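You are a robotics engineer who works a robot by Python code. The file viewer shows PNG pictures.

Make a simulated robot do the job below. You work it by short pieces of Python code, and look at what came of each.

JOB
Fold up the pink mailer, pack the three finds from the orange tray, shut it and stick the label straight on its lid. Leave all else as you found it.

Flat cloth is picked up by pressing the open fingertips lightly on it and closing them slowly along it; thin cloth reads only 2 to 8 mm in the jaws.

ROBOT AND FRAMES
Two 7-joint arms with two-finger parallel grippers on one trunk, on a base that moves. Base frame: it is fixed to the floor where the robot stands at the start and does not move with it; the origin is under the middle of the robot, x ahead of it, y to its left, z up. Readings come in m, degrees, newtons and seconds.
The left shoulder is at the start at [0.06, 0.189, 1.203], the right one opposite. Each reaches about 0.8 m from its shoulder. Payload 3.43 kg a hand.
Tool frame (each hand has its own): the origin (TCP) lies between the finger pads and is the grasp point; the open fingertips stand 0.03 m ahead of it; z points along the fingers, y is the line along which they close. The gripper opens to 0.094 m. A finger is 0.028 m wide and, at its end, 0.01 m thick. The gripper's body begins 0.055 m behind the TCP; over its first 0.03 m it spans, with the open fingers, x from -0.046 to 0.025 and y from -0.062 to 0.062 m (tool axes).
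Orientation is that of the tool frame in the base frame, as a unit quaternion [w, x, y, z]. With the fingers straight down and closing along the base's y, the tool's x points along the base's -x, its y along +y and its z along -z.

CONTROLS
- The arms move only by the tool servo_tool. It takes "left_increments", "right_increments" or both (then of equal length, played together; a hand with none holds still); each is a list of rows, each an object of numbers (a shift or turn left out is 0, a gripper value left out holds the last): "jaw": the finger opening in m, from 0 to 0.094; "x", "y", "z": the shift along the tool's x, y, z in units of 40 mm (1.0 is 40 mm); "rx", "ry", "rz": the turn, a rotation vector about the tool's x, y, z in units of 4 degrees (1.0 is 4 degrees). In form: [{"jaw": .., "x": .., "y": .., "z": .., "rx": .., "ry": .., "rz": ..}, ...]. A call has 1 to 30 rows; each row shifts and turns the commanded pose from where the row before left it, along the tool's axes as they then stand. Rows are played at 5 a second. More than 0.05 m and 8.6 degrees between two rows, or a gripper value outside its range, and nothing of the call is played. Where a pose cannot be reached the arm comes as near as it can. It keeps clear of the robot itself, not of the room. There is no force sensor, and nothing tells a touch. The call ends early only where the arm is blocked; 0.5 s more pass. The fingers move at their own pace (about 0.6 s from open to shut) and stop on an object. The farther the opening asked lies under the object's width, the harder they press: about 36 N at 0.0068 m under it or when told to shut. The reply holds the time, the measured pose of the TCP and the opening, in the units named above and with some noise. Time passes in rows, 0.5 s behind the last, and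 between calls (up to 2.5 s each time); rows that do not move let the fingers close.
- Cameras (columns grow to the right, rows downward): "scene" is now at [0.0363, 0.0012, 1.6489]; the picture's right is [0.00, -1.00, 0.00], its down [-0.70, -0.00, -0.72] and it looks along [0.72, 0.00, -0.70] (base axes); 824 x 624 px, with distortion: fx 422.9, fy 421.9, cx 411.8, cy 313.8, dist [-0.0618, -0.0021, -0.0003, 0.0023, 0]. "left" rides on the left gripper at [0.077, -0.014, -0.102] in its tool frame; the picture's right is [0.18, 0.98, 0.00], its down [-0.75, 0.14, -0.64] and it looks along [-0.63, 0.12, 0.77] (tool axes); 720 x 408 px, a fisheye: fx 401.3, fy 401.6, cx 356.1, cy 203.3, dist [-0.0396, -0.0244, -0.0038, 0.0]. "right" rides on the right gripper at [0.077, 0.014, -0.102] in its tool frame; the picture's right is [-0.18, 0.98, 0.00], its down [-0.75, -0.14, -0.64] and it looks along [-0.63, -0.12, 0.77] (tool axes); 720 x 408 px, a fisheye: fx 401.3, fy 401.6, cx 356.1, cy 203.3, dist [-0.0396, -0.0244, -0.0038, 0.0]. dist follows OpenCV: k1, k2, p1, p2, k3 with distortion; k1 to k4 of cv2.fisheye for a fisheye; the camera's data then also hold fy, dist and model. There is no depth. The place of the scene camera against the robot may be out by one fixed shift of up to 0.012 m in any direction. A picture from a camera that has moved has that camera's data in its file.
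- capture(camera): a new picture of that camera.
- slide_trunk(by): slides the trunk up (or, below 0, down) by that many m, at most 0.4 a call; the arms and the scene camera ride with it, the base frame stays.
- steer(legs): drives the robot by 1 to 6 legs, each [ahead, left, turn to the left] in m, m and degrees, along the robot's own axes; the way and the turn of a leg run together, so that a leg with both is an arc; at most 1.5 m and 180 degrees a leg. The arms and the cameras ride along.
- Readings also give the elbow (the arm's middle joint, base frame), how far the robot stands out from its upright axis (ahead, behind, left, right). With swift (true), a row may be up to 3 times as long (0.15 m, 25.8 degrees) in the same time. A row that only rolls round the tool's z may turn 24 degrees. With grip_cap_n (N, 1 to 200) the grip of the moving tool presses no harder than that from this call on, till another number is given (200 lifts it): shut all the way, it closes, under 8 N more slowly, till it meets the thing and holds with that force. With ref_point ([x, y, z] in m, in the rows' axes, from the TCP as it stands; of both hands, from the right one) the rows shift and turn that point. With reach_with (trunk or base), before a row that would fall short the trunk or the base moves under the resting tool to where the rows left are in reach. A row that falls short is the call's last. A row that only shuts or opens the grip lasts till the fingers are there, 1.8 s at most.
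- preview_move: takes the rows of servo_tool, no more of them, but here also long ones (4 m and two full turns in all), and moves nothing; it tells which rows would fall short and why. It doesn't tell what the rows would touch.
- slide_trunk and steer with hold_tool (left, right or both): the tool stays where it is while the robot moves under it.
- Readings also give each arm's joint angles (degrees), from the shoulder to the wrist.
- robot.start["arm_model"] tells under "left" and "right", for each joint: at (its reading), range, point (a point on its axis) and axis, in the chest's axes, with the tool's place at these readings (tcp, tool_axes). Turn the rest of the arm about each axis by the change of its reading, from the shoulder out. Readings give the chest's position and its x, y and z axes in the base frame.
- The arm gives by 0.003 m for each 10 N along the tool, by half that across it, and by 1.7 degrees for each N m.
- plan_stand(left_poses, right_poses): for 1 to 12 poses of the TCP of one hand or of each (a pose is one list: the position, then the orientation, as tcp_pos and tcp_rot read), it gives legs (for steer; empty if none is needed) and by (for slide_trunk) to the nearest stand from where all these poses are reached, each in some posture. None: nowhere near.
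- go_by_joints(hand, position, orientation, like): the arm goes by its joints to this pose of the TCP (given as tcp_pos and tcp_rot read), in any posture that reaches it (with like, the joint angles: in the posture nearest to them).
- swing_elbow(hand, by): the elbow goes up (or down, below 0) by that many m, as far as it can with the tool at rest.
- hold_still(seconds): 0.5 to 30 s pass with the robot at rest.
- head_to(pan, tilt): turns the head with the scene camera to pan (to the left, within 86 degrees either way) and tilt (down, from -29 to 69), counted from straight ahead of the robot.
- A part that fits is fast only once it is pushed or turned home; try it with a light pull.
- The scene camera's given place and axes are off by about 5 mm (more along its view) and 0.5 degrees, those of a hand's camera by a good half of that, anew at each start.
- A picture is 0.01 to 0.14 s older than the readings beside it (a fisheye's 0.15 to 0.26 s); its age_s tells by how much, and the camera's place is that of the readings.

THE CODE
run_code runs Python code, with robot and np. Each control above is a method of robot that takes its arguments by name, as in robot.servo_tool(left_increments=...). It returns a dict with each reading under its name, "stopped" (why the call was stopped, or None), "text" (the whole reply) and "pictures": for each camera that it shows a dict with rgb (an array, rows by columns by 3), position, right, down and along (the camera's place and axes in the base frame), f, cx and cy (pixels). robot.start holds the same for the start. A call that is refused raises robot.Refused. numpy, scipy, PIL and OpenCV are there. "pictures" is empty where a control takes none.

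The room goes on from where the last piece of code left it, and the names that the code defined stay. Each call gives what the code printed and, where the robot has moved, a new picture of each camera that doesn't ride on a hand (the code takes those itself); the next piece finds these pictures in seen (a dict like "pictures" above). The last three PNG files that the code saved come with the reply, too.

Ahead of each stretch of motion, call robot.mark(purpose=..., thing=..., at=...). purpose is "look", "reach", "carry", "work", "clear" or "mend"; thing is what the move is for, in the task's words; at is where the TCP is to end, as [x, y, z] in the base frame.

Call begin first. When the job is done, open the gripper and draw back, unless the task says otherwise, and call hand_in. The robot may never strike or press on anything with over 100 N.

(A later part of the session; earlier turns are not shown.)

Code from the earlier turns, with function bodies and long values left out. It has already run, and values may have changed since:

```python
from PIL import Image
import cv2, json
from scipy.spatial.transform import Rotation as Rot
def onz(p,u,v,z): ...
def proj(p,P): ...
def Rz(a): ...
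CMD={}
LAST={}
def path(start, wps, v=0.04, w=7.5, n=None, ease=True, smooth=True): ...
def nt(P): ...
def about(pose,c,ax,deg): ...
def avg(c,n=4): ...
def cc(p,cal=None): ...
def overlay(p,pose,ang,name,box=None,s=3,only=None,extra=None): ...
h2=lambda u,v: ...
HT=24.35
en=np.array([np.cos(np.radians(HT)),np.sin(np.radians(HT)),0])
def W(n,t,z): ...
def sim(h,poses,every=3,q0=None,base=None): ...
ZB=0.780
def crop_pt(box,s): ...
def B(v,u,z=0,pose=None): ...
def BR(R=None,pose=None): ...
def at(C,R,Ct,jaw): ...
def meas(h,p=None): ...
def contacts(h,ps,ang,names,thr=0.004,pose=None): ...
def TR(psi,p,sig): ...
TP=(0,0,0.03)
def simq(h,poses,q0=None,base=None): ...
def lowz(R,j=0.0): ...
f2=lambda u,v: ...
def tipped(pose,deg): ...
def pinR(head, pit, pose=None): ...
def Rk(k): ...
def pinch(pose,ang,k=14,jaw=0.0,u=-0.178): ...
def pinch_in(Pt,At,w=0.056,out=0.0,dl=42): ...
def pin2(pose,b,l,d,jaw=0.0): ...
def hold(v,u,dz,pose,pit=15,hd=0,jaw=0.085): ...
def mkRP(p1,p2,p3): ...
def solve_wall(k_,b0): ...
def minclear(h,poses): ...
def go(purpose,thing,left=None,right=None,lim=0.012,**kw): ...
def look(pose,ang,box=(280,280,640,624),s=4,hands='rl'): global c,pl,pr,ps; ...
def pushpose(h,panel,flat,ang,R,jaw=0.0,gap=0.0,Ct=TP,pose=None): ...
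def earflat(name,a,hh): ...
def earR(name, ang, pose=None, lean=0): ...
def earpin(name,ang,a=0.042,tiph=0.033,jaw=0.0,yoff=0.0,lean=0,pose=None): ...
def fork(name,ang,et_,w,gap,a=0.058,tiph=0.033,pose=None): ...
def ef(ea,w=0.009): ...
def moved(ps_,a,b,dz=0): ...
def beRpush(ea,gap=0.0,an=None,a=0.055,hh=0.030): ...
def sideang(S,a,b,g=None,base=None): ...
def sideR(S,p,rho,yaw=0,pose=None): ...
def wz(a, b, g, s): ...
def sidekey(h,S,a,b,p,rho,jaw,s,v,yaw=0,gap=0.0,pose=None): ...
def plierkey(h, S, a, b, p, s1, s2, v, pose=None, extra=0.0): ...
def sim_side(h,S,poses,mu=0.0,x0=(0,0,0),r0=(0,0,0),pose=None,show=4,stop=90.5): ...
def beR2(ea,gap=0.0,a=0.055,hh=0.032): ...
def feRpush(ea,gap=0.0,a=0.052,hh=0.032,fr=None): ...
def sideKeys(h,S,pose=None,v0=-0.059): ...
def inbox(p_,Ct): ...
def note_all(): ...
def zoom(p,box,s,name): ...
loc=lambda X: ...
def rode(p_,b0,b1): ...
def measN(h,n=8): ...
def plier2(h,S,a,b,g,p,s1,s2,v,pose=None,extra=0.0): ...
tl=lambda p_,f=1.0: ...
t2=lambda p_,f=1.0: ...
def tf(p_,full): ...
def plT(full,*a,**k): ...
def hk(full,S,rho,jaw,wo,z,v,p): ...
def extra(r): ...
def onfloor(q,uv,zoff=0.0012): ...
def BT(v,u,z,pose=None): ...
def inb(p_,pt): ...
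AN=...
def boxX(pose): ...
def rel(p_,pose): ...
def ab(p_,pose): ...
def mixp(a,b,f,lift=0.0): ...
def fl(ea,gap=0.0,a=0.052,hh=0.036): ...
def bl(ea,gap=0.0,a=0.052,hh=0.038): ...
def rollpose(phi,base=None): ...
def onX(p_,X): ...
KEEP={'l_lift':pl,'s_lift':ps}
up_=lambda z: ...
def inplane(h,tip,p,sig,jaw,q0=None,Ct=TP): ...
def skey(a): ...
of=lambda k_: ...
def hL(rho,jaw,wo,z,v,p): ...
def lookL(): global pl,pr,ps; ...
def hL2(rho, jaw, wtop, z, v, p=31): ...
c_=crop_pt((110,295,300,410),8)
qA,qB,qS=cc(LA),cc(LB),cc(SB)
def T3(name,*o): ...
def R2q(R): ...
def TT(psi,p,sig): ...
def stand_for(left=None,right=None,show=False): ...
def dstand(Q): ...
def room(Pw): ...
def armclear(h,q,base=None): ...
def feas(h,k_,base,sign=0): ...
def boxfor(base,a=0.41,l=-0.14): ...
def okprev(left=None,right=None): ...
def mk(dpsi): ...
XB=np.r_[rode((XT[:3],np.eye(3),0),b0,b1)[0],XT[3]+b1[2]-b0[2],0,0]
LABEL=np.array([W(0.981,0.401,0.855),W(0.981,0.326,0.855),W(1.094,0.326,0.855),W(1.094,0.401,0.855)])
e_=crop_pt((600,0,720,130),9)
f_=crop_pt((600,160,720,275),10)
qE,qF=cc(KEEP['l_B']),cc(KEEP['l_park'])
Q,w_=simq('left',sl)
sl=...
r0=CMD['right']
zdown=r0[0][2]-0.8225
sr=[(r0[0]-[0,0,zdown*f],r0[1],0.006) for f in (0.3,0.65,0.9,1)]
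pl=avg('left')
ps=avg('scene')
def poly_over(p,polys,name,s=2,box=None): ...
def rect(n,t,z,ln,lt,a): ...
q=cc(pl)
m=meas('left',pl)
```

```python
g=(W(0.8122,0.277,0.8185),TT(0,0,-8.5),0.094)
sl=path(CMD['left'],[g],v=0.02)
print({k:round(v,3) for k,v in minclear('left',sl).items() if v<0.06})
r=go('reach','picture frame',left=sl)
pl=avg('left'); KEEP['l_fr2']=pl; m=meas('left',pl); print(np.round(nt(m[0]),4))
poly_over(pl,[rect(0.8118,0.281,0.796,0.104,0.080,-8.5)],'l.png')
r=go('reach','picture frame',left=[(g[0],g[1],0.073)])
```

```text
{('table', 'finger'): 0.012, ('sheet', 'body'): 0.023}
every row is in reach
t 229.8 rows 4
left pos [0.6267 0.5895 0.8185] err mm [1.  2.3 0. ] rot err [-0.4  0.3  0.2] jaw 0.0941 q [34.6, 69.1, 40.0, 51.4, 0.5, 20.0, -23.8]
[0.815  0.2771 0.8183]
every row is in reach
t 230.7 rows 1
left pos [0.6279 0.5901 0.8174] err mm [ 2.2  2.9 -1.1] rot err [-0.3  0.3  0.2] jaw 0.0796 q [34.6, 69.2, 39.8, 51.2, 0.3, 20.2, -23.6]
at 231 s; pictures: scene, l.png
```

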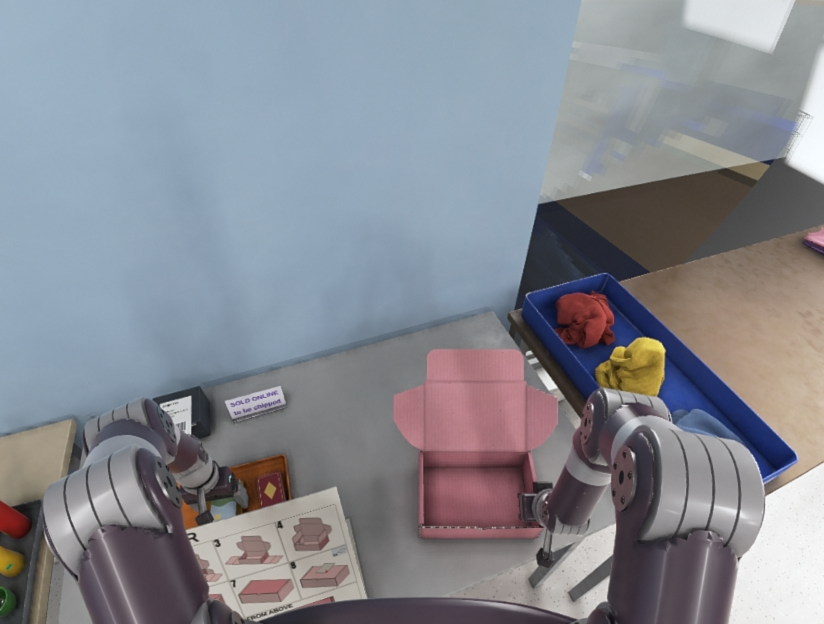

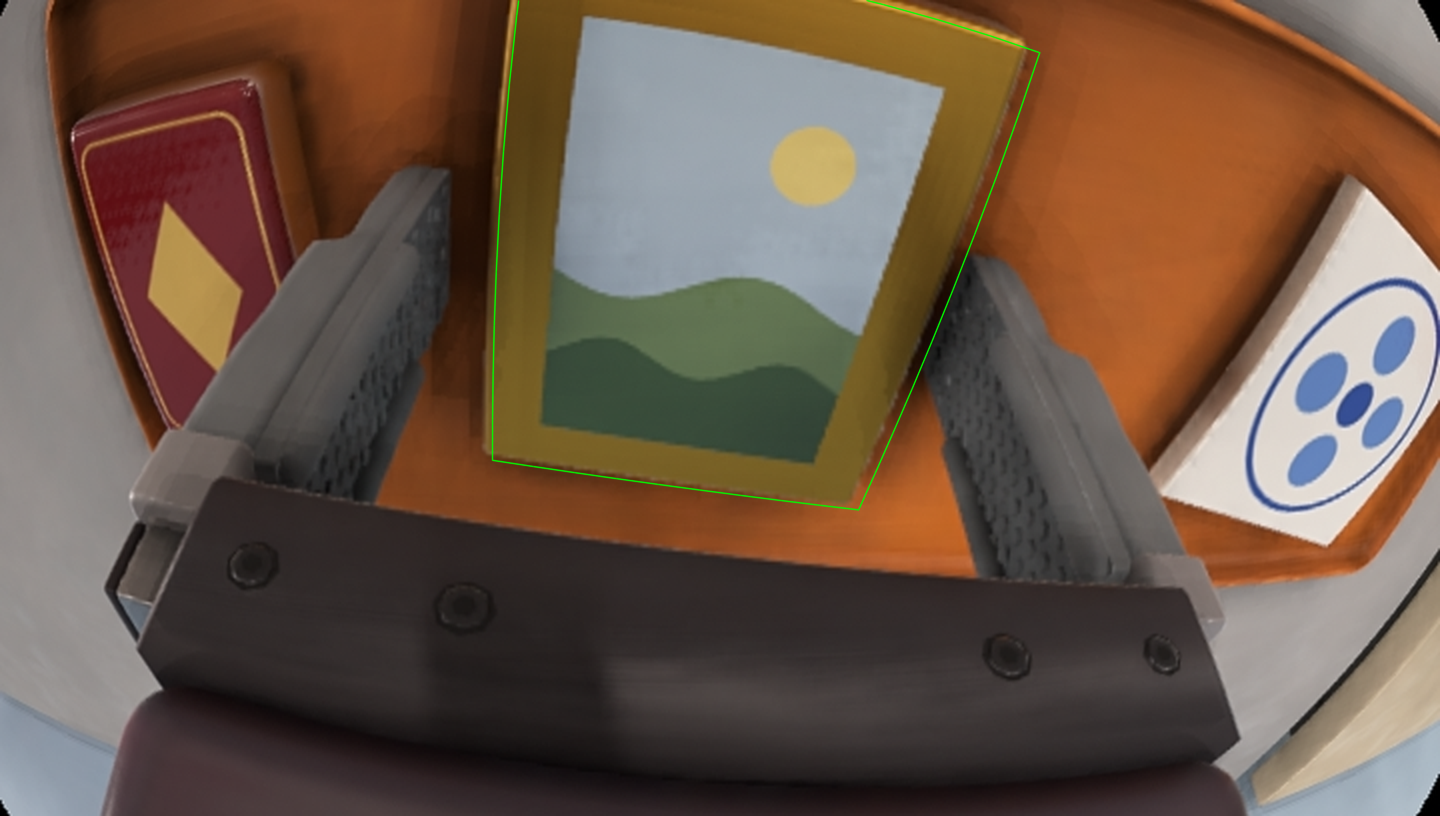

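```python
q1_,q2_=cc(KEEP['l_fr']),cc(KEEP['l_fr2'])
zoom(KEEP['l_fr'],(530,40,720,250),6,'a.png'); zoom(KEEP['l_fr2'],(530,70,720,290),6,'b.png')
T3('centre',(q1_,h2(1270,320)),(q2_,h2(1355,404)))
T3('FR',(q1_,h2(1257,113)),(q2_,h2(1363,181)))
T3('BL',(q1_,h2(1262,463)),(q2_,h2(1327,546)),(qS,c_(266,678)))
T3('BR',(q2_,h2(1163,492)),(qF,f_(1085,772)),(qS,c_(482,745)))
T3('sun',(q1_,h2(776,87)),(q2_,h2(813,166)))
```

```text
centre [0.8372 0.4586 0.79  ] [0.0009, 0.0009]
FR [0.7756 0.428  0.7848] [0.0007, 0.0007]
BL [0.8894 0.481  0.7973] [0.0015, 0.0019, 0.0011]
BR [0.8627 0.3916 0.795 ] [0.0016, 0.0006, 0.0012]
sun [0.792  0.2955 0.7911] [0.0011, 0.0011]
at 231 s; pictures: a.png, b.png
```

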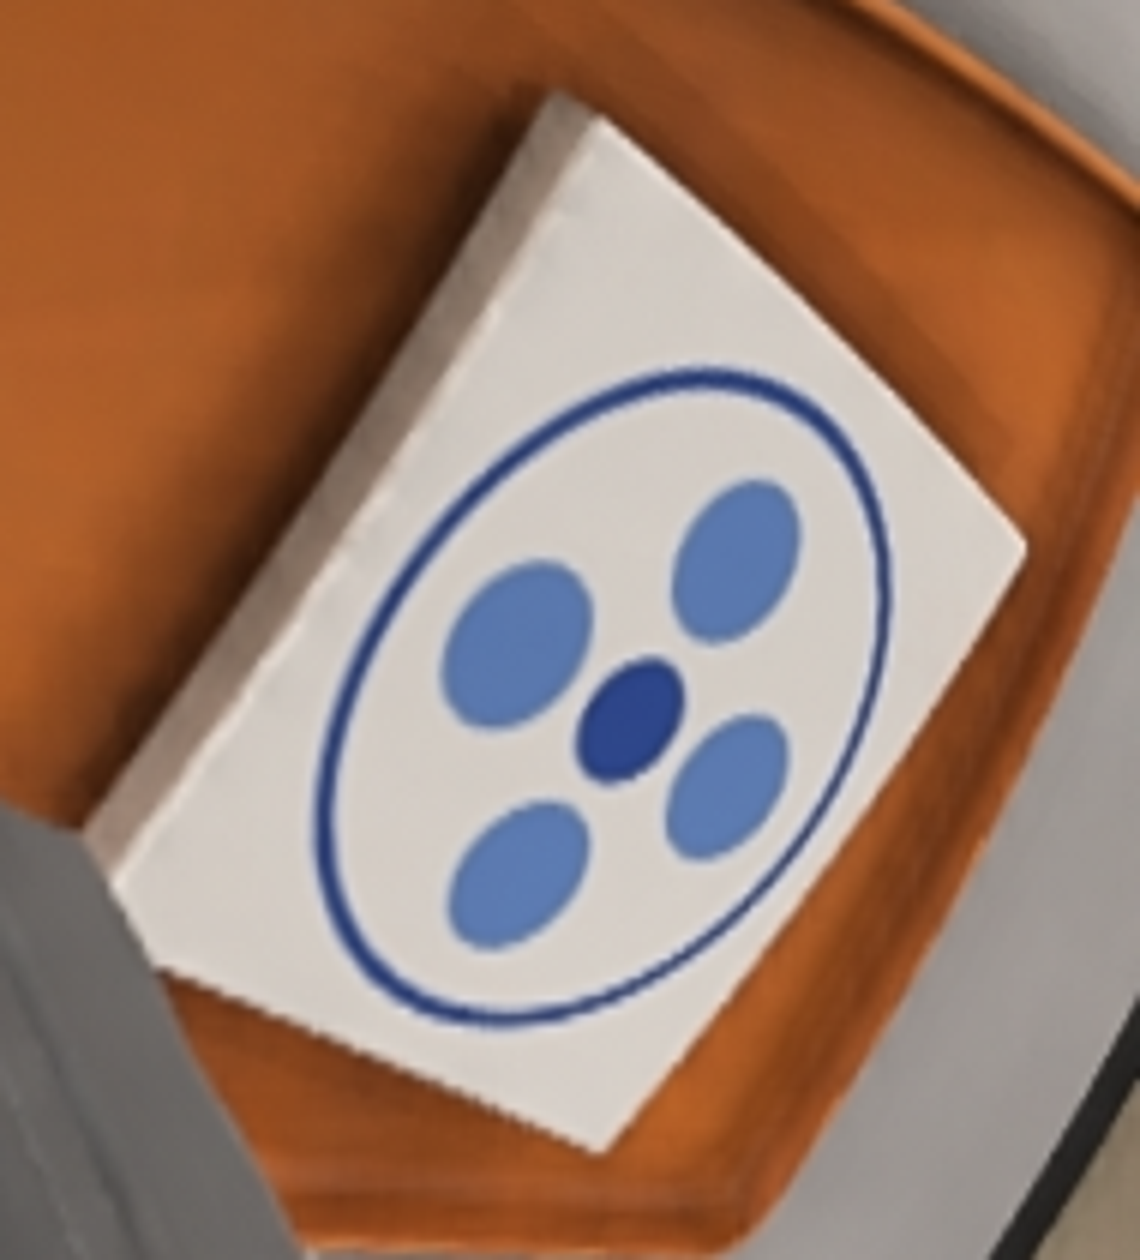

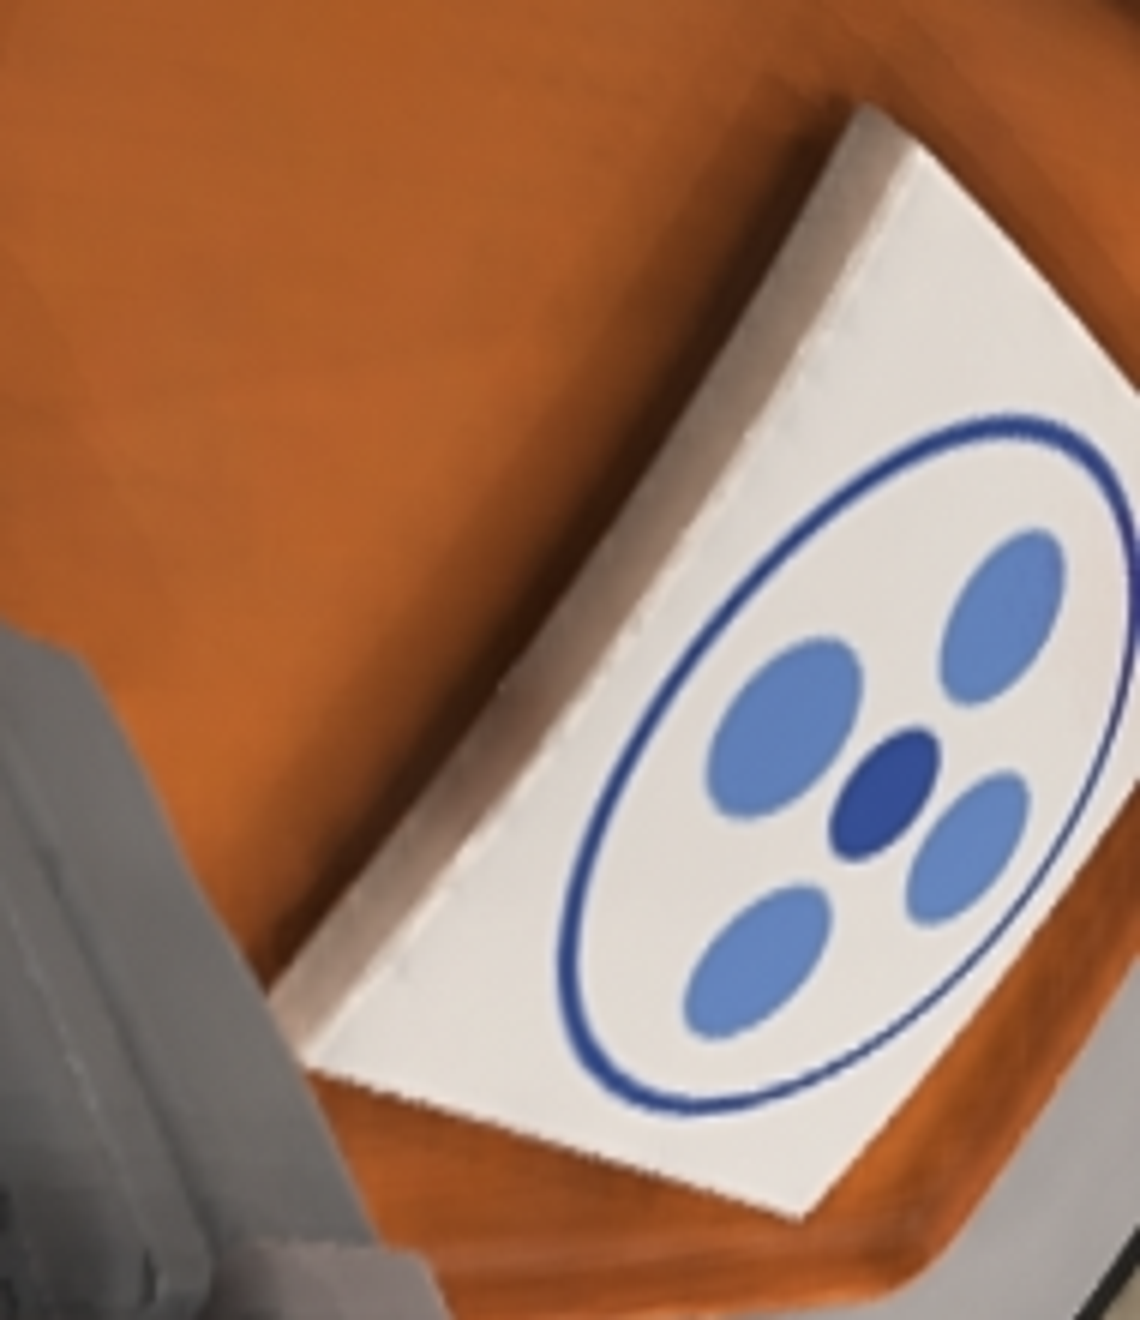

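```python
a1=crop_pt((530,40,720,250),6); a2=crop_pt((530,70,720,290),6)
for q,ft,tp in ((q1_,a1(555,88),a1(603,117)),(q2_,a2(866,100),a2(920,143))):
    F=onz(q,*ft,0.782); best=min((np.linalg.norm((onz(q,*tp,z)-F)[:2]),z) for z in np.arange(0.785,0.81,0.0005)); print('foot',np.round(nt(F),4),'top z',best)
for z in (0.791,0.794,0.797,0.80):
    A_=[onz(q1_,*a1(*uv),z) for uv in ((603,117),(1029,546),(603,1156))]; B_=[onz(q2_,*a2(*uv),z) for uv in ((920,143),(303,1066),(803,1219))]
    print(z,'pic1 front %.4f left %.4f'%(np.linalg.norm(A_[0]-A_[1]),np.linalg.norm(A_[1]-A_[2])),'pic2 right %.4f back %.4f'%(np.linalg.norm(B_[0]-B_[1]),np.linalg.norm(B_[1]-B_[2])),np.round([nt(x)[:2] for x in A_+B_],3).tolist())
for z in (0.793,0.796): print('frame width',z,np.linalg.norm(onz(q1_,*h2(501,333),z)-onz(q1_,*h2(805,383),z)),np.linalg.norm(onz(q2_,*h2(484,455),z)-onz(q2_,*h2(850,503),z)))
```

```text
foot [0.7756 0.4255 0.782 ] top z (np.float64(0.0005003348210700403), np.float64(0.7899999999999995))
foot [0.7765 0.4243 0.782 ] top z (np.float64(0.00028968043901494495), np.float64(0.7894999999999995))
0.791 pic1 front 0.0972 left 0.0976 pic2 right 0.0979 back 0.0981 [[0.775, 0.425], [0.803, 0.518], [0.897, 0.491], [0.776, 0.423], [0.87, 0.396], [0.898, 0.49]]
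0.794 pic1 front 0.0954 left 0.0958 pic2 right 0.0955 back 0.0957 [[0.774, 0.422], [0.802, 0.514], [0.894, 0.487], [0.775, 0.419], [0.867, 0.393], [0.895, 0.485]]
0.797 pic1 front 0.0937 left 0.0941 pic2 right 0.0932 back 0.0933 [[0.774, 0.42], [0.801, 0.509], [0.891, 0.484], [0.774, 0.416], [0.864, 0.39], [0.891, 0.48]]
0.8 pic1 front 0.0919 left 0.0924 pic2 right 0.0908 back 0.0909 [[0.773, 0.417], [0.799, 0.505], [0.888, 0.48], [0.773, 0.412], [0.861, 0.388], [0.887, 0.475]]
frame width 0.793 0.0805458282026135 0.08132380291955303
frame width 0.796 0.07908781389790605 0.07931950680208155
at 231 s; pictures: none, as the robot has not moved
```

```python
ps=avg('scene'); pr=avg('right'); XB[2]=ZB
bx=(380,335,580,555); c=crop_pt(bx,6); overlay(ps,XB,AN,'s.png',bx,6); overlay(pr,XB,AN,'r.png',None,2)
```

```text
at 231 s; pictures: s.png, r.png
```

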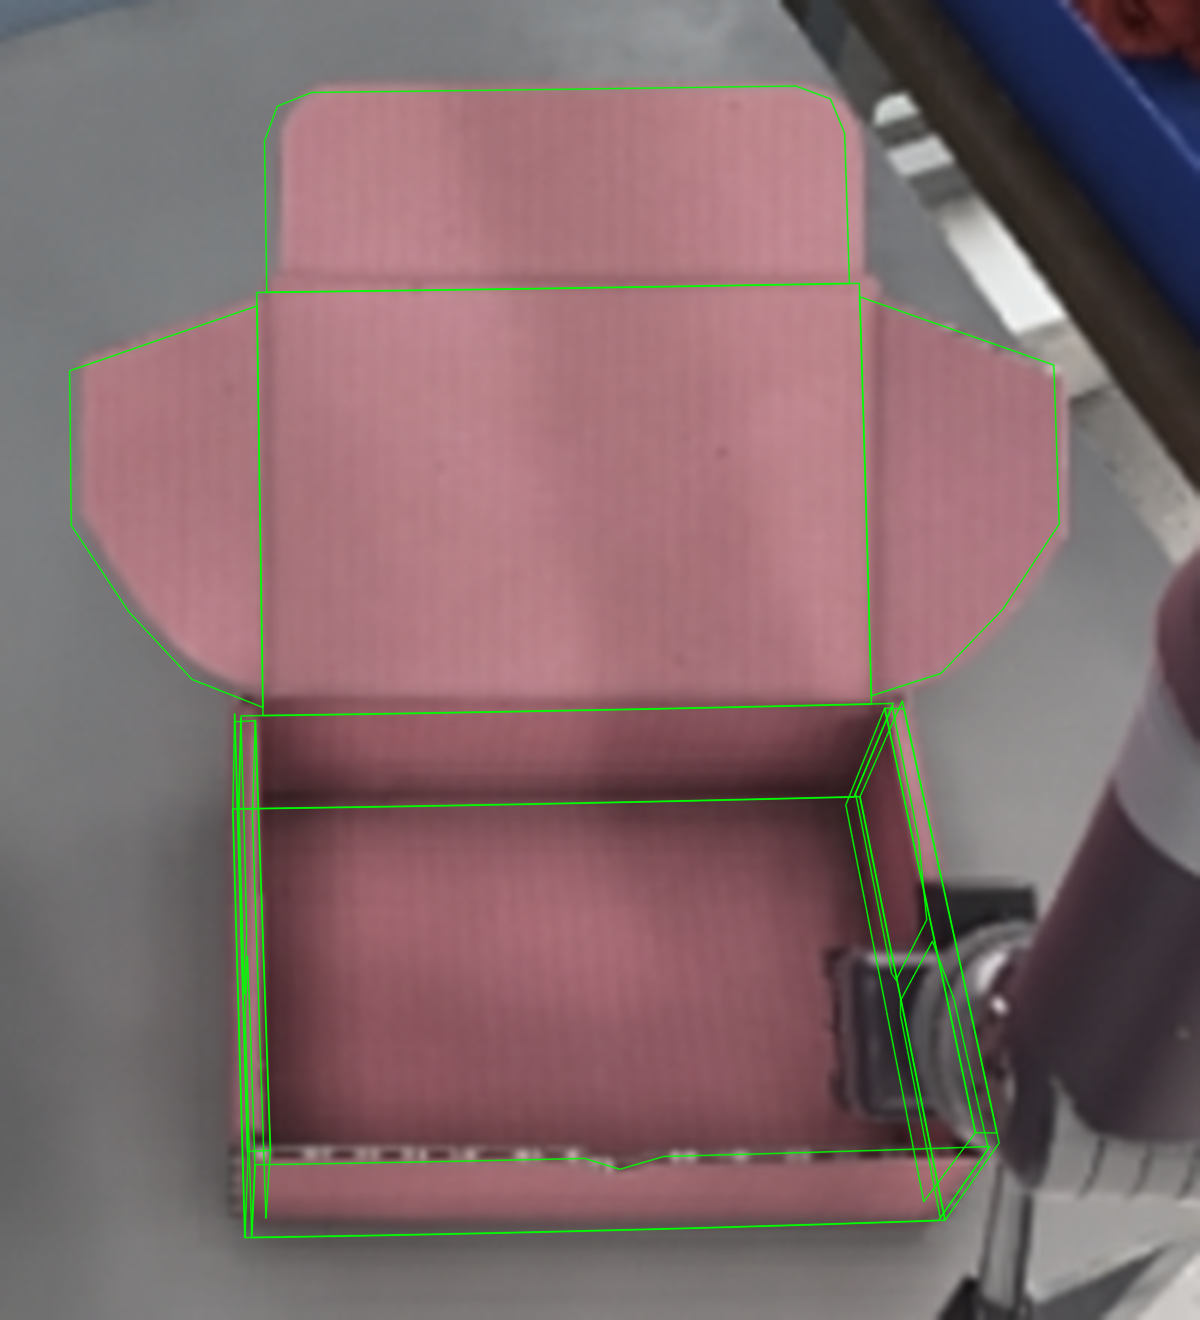

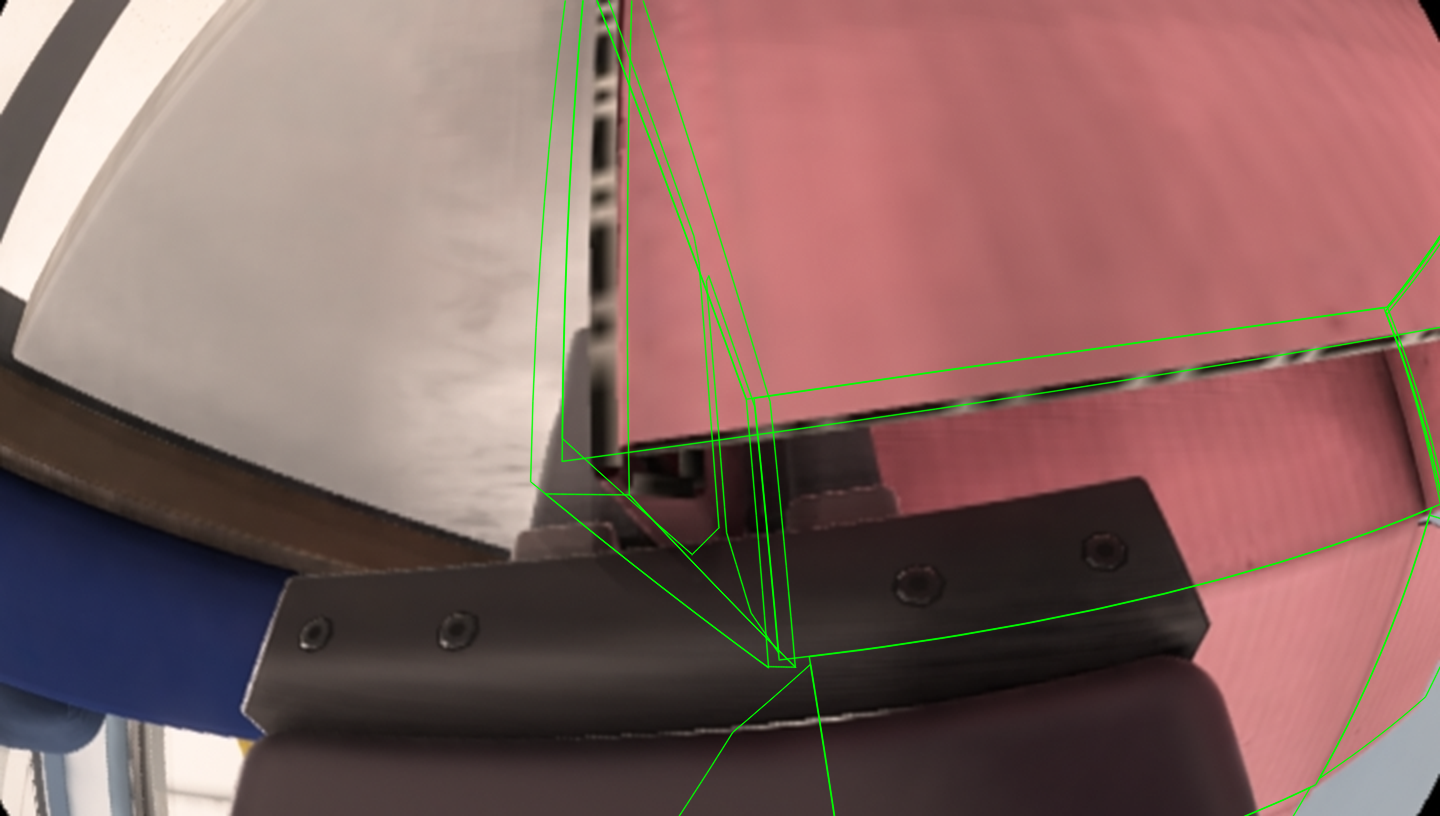

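```python
POSE=XB.copy(); POSE[:3]+=BR(None,XB)@np.array([0.0035,0.001,0]); POSE[3]-=1.6; print(nt(POSE[:3]),POSE[3]-HT)
hb=POSE[3]-HT
zoom(pr,(270,190,410,290),8,'a.png')
gl=tuple(CMD['left']); print('frame centre rel TCP (tool x):',(W(0.8118,0.281,0)-np.r_[LAST['left_tcp_pos'][:2],0])@gl[1][:,0])
FRU=-0.022
hover=(B(0.006,FRU,0.145),TT(0,0,hb),0.073)
wp=[(gl[0]+[0,0,0.045]+0.004*en,gl[1],0.073),(W(0.822,0.21,0.92),TT(0,0,-10),0.073),(W(0.818,0.07,0.935),TT(0,0,-15),0.073),(W(0.765,-0.06,0.94),TT(0,0,-19),0.073),(B(0.02,0.11,0.158),TT(0,0,hb),0.073),hover]
slf=path(gl,wp,v=0.042); print(len(slf),{k:round(v,3) for k,v in minclear('left',slf).items() if v<0.06})
Q,w_=simq('left',slf+[(B(0.006,FRU,0.033),TT(0,0,hb),0.073)]); print(w_,np.round(Q[-1]),min(armclear('left',q)['sheet'] for q in Q))
for i,p_ in enumerate(slf): print(i,np.round(inbox(p_,TP),3),contacts('left',p_,AN,['outL','lid','dustL','back'],0.05))
r0=tuple(CMD['right']); topc=r0[0]+r0[1]@np.array([0.025,0,-0.055])
rr=about((r0[0],r0[1],0.0172),topc,BR()[:,0],-3)
srp=[(r0[0],r0[1],0.0172)]*2+[(rr[0]-[0,0,d],rr[1],0.0172) for d in (0.002,0.005,0.008,0.0105)]
NS=11
r=go('carry','picture frame',left=slf[:NS],right=srp,main='left')
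pr=avg('right'); zoom(pr,(270,190,410,290),8,'b.png'); pl=avg('left'); Image.fromarray(pl['rgb']).resize((1440,816)).save('l.png')
```

```text
[ 0.6413 -0.2508  0.78  ] -20.650000000000002
frame centre rel TCP (tool x): 0.003846635580976264
17 {('table', 'finger'): 0.037, ('sheet', 'body'): 0.028}
0.005710764605560217 [-44.  92.  18.  29.   0.  41.  43.] 0.09106704171565246
0 [-0.025  0.556  0.033] {}
1 [-0.019  0.551  0.069] {}
2 [-0.004  0.519  0.099] {}
3 [0.012 0.483 0.113] {}
4 [0.029 0.446 0.118] {}
5 [0.045 0.406 0.122] {}
6 [0.052 0.365 0.125] {}
7 [0.052 0.324 0.127] {}
8 [0.051 0.282 0.129] {}
9 [0.05 0.24 0.13] {}
10 [0.045 0.2   0.13 ] {}
11 [0.033 0.16  0.129] {'outL:tip2': 49.6}
12 [0.022 0.12  0.128] {}
13 [0.016 0.079 0.126] {'outL:tip': 46.7}
14 [0.011 0.038 0.123] {}
15 [ 0.007 -0.003  0.118] {}
16 [ 0.006 -0.022  0.115] {}
every row is in reach
t 233.6 rows 11
left pos [0.7228 0.2413 0.9427] err mm [3.1 3.4 2.8] rot err [-0.4  0.3 -0.1] jaw 0.0795 q [-16.8, 46.4, 41.2, 66.7, 1.0, 25.9, 15.9]
right pos [ 0.6757 -0.0846  0.8192] err mm [0.2 1.2 7.1] rot err [-0.3  1.5 -0.1] jaw 0.0171 q [12.1, 54.2, 65.6, 66.8, -2.6, -30.8, -9.5]
at 234 s; pictures: scene, a.png, b.png, l.png
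```

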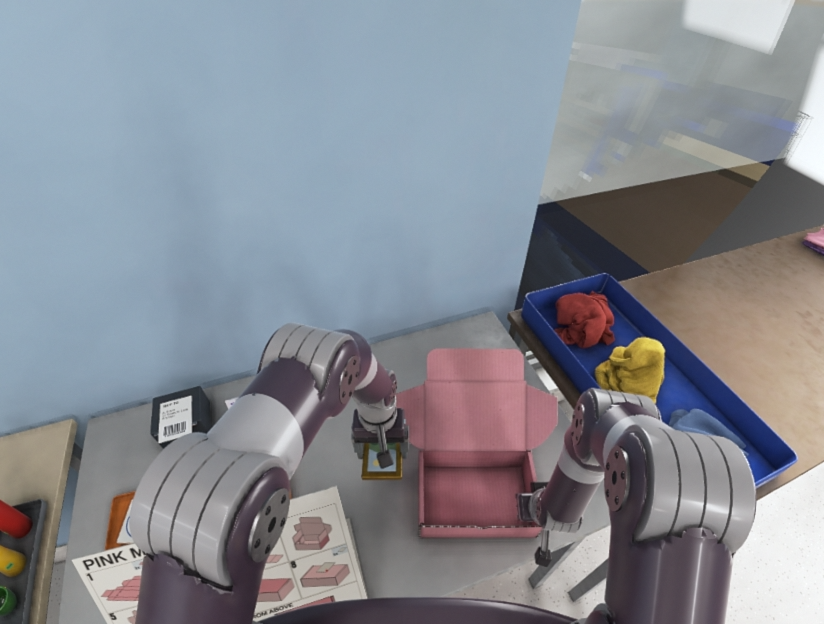

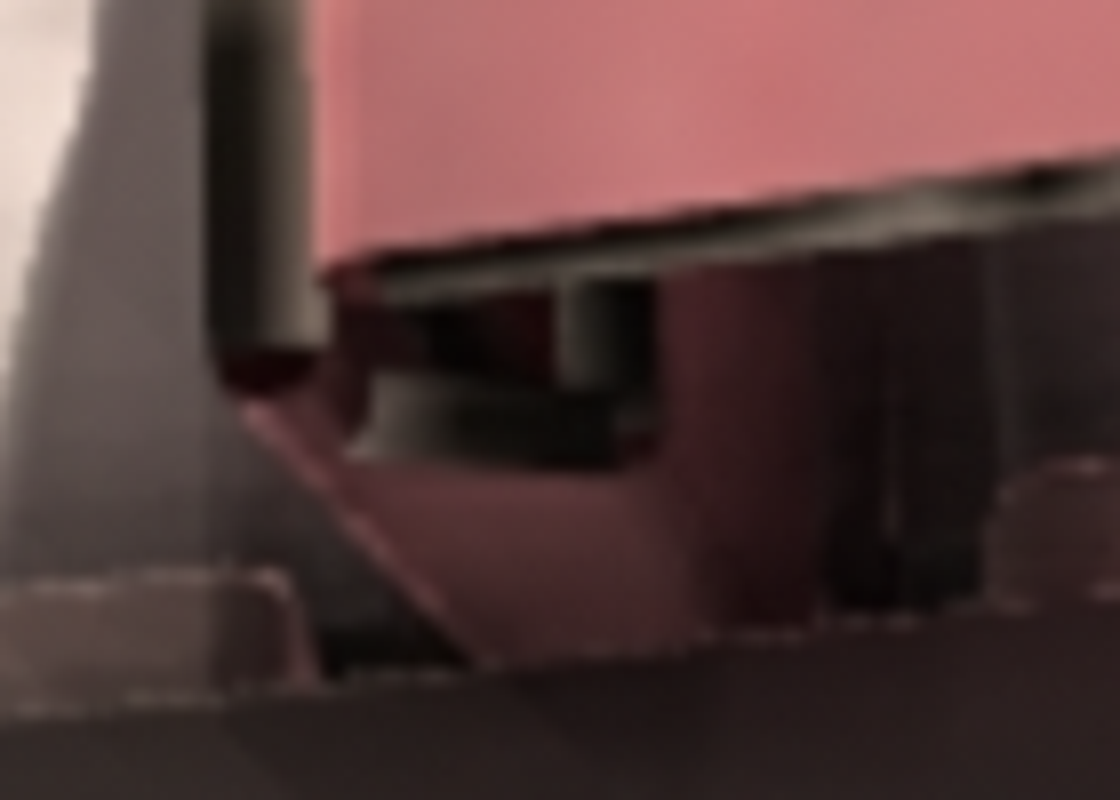

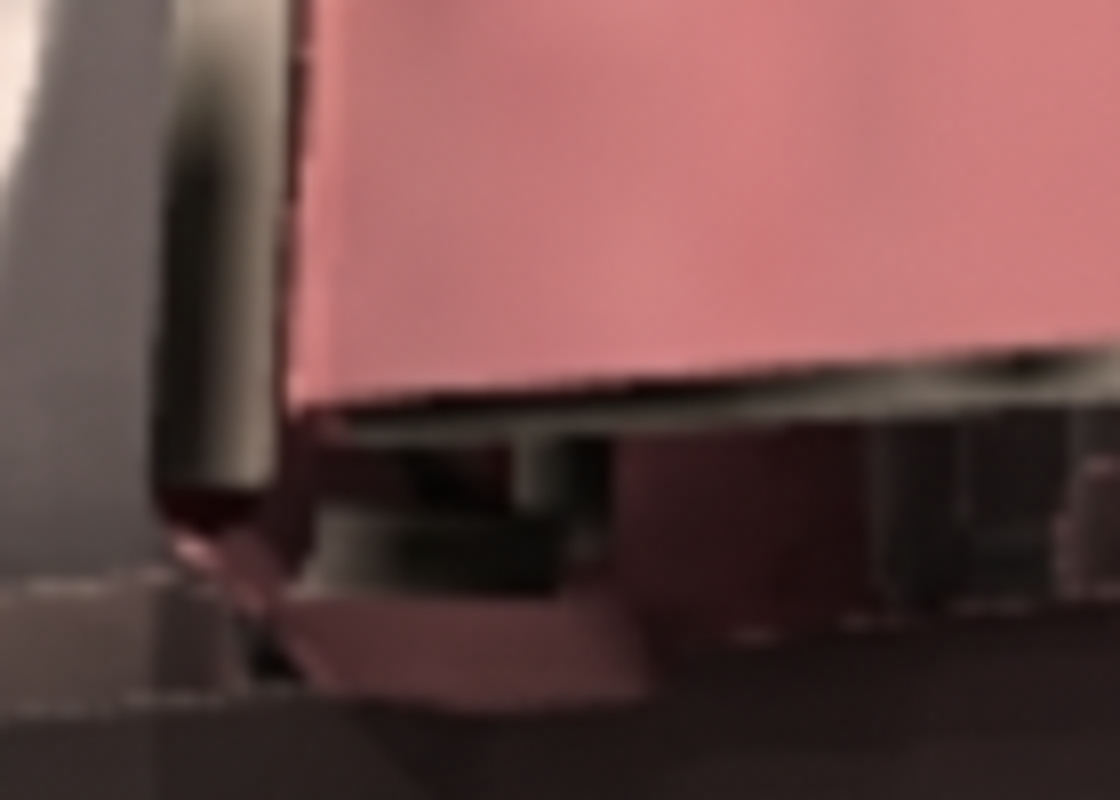

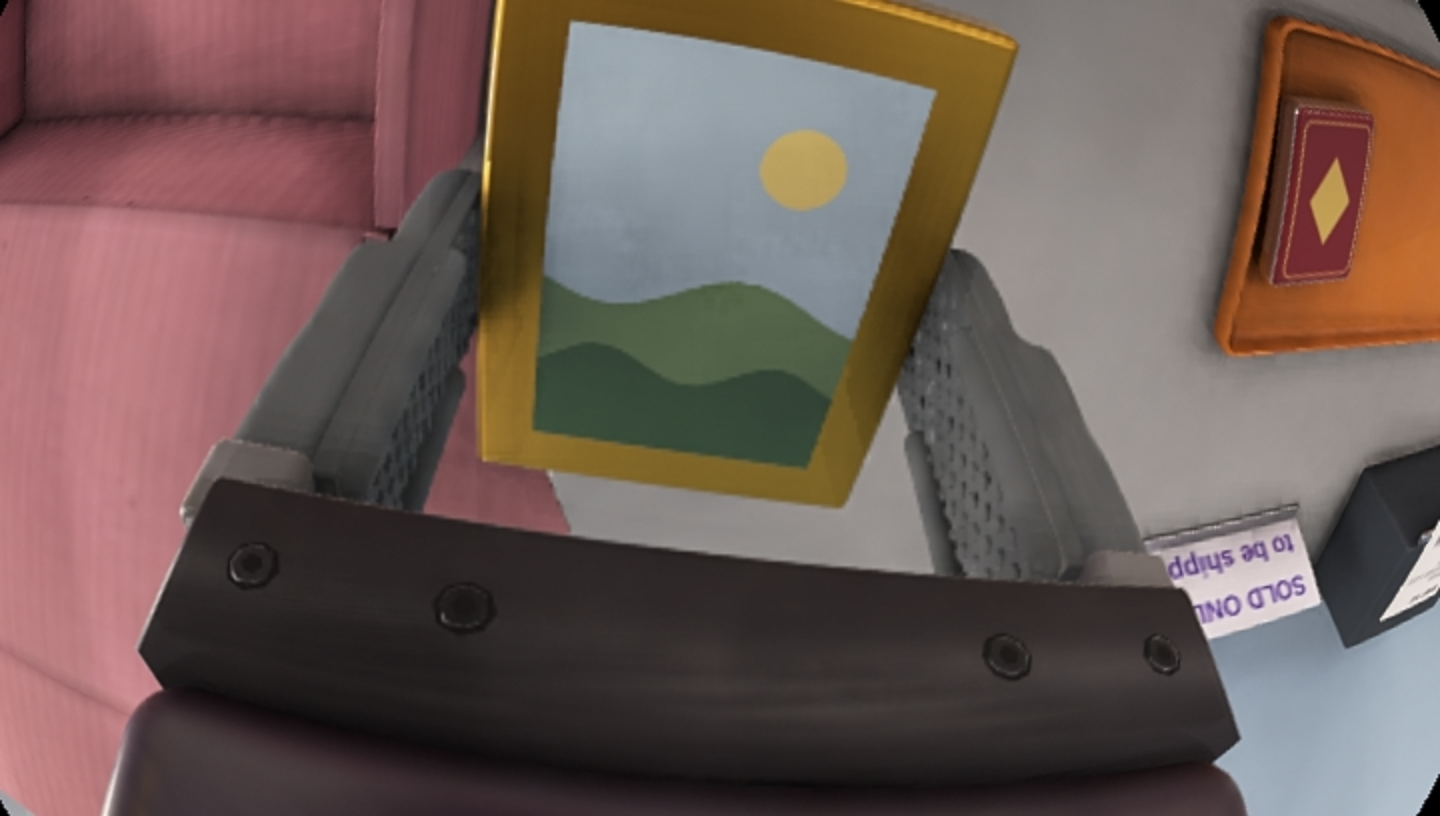

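```python
c0=tuple(CMD['right']); tip0=c0[0]+c0[1]@np.array(TP); print(inbox(c0,TP))
def mkR(dpsi):
    out=[(c0[0]+[0,0,0.016],c0[1],0.028),(c0[0]+[0,0,0.05],TR(0,25,0),0.03),at(tip0+[0,0,0.095],TR(-8,24,0),TP,0.032)]
    t4=tip0+[0,0,0.125]-BR()[:,1]*0.015; park=B(0.0,-0.195,0.19)
    for f,p_,sg,j in ((0,21,2,0.036),(0.35,15,5,0.04),(0.65,9,9,0.04),(0.88,3.5,13,0.04),(1,0.5,15,0.04)):
        tip=t4+(park-t4)*f; k_,psi=inplane('right',tip,p_,sg,j)
        n_=Rz(POSE[3]+psi)@np.array([1,0,0]); out.append(at(tip,Rot.from_rotvec(n_*np.radians(dpsi*0.4)).as_matrix()@k_[1],TP,j))
    return out
low=(B(0.005,FRU,0.062),TT(0,0,hb),0.073)
sl=[tuple(CMD['left'])]+path(CMD['left'],[(B(0.02,0.11,0.156),TT(0,0,hb),0.073),(B(0.007,0.0,0.146),TT(0,0,hb),0.073),(B(0.005,FRU,0.118),TT(0,0,hb),0.073),low],v=0.04)
for p_ in sl: print(inbox(p_,TP))
res={d:okprev(left=sl,right=mkR(d)) for d in (-4,-3,-2,-1,0,1,2,3,4)}; print(res); sim('right',mkR(0),1)
```

```text
[-0.007  -0.1222  0.005 ]
[0.045  0.1995 0.1299]
[0.0383 0.1802 0.1294]
[0.0274 0.1447 0.1279]
[0.0198 0.1087 0.1259]
[0.0146 0.0701 0.1239]
[0.0102 0.0314 0.1211]
[ 0.0069 -0.0008  0.1158]
[ 0.005  -0.022   0.0859]
[ 0.005  -0.022   0.0502]
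[ 0.005 -0.022  0.032]
{-4: False, -3: False, -2: False, -1: False, 0: True, 1: True, 2: False, 3: False, 4: False}
0 [ 0.58  -0.357  0.828] [ 13.  52.  67.  68.  -4. -33.  -9.] elbow [ 0.5  -0.31  1.29] 
1 [ 0.58  -0.357  0.862] [ 15.  44.  67.  75. -11. -31.  -3.] elbow [ 0.49 -0.32  1.32] 
2 [ 0.581 -0.357  0.907] [ 12.  32.  68.  83.  -3. -27.  -8.] elbow [ 0.49 -0.31  1.37] 
3 [ 0.577 -0.371  0.938] [ 14.  26.  65.  87.  -0. -19. -14.] elbow [ 0.48 -0.31  1.4 ] 
4 [ 0.575 -0.392  0.96 ] [ 17.  25.  60.  88.  -0.  -7. -21.] elbow [ 0.47 -0.32  1.42] 
5 [ 0.574 -0.411  0.979] [ 19.  25.  54.  87.  -0.   5. -27.] elbow [ 0.47 -0.33  1.43] 
6 [ 0.573 -0.425  0.993] [ 21.  27.  49.  84.   0.  16. -33.] elbow [ 0.47 -0.34  1.44] 
7 [ 0.572 -0.433  1.   ] [ 22.  29.  46.  82.  -0.  22. -36.] elbow [ 0.47 -0.34  1.44]
at 234 s; pictures: scene
```

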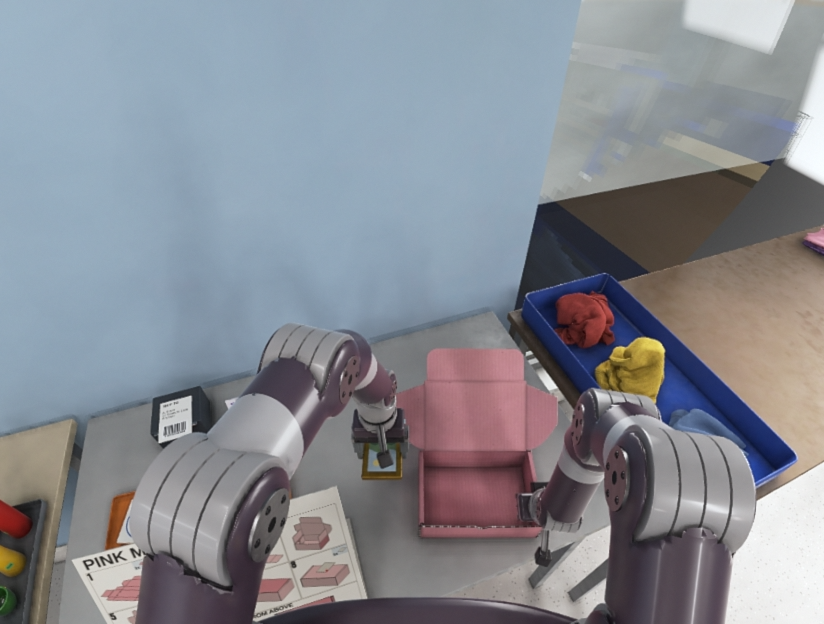

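```python
r=go('carry','picture frame',left=sl,right=mkR(0.5),main='left')
look(POSE,AN,box=(380,335,640,575),s=5); print(inbox(meas('left',pl),TP))
```

```text
every row is in reach
t 236.5 rows 10
left pos [0.6936 0.0147 0.8422] err mm [-0.5  0.4  0.2] rot err [-0.2 -0.  -0.1] jaw 0.0795 q [-43.9, 81.8, 23.2, 37.8, 0.4, 36.9, 42.4]
right pos [ 0.7013 -0.1591  1.0002] err mm [ 1.3 -0.4  0.2] rot err [-0.1  0.1 -0.3] jaw 0.0403 q [21.9, 28.6, 45.2, 84.3, -0.1, 21.4, -35.3]
[ 0.0056 -0.0203  0.0322]
at 237 s; pictures: scene, s.png, r.png, l.png
```

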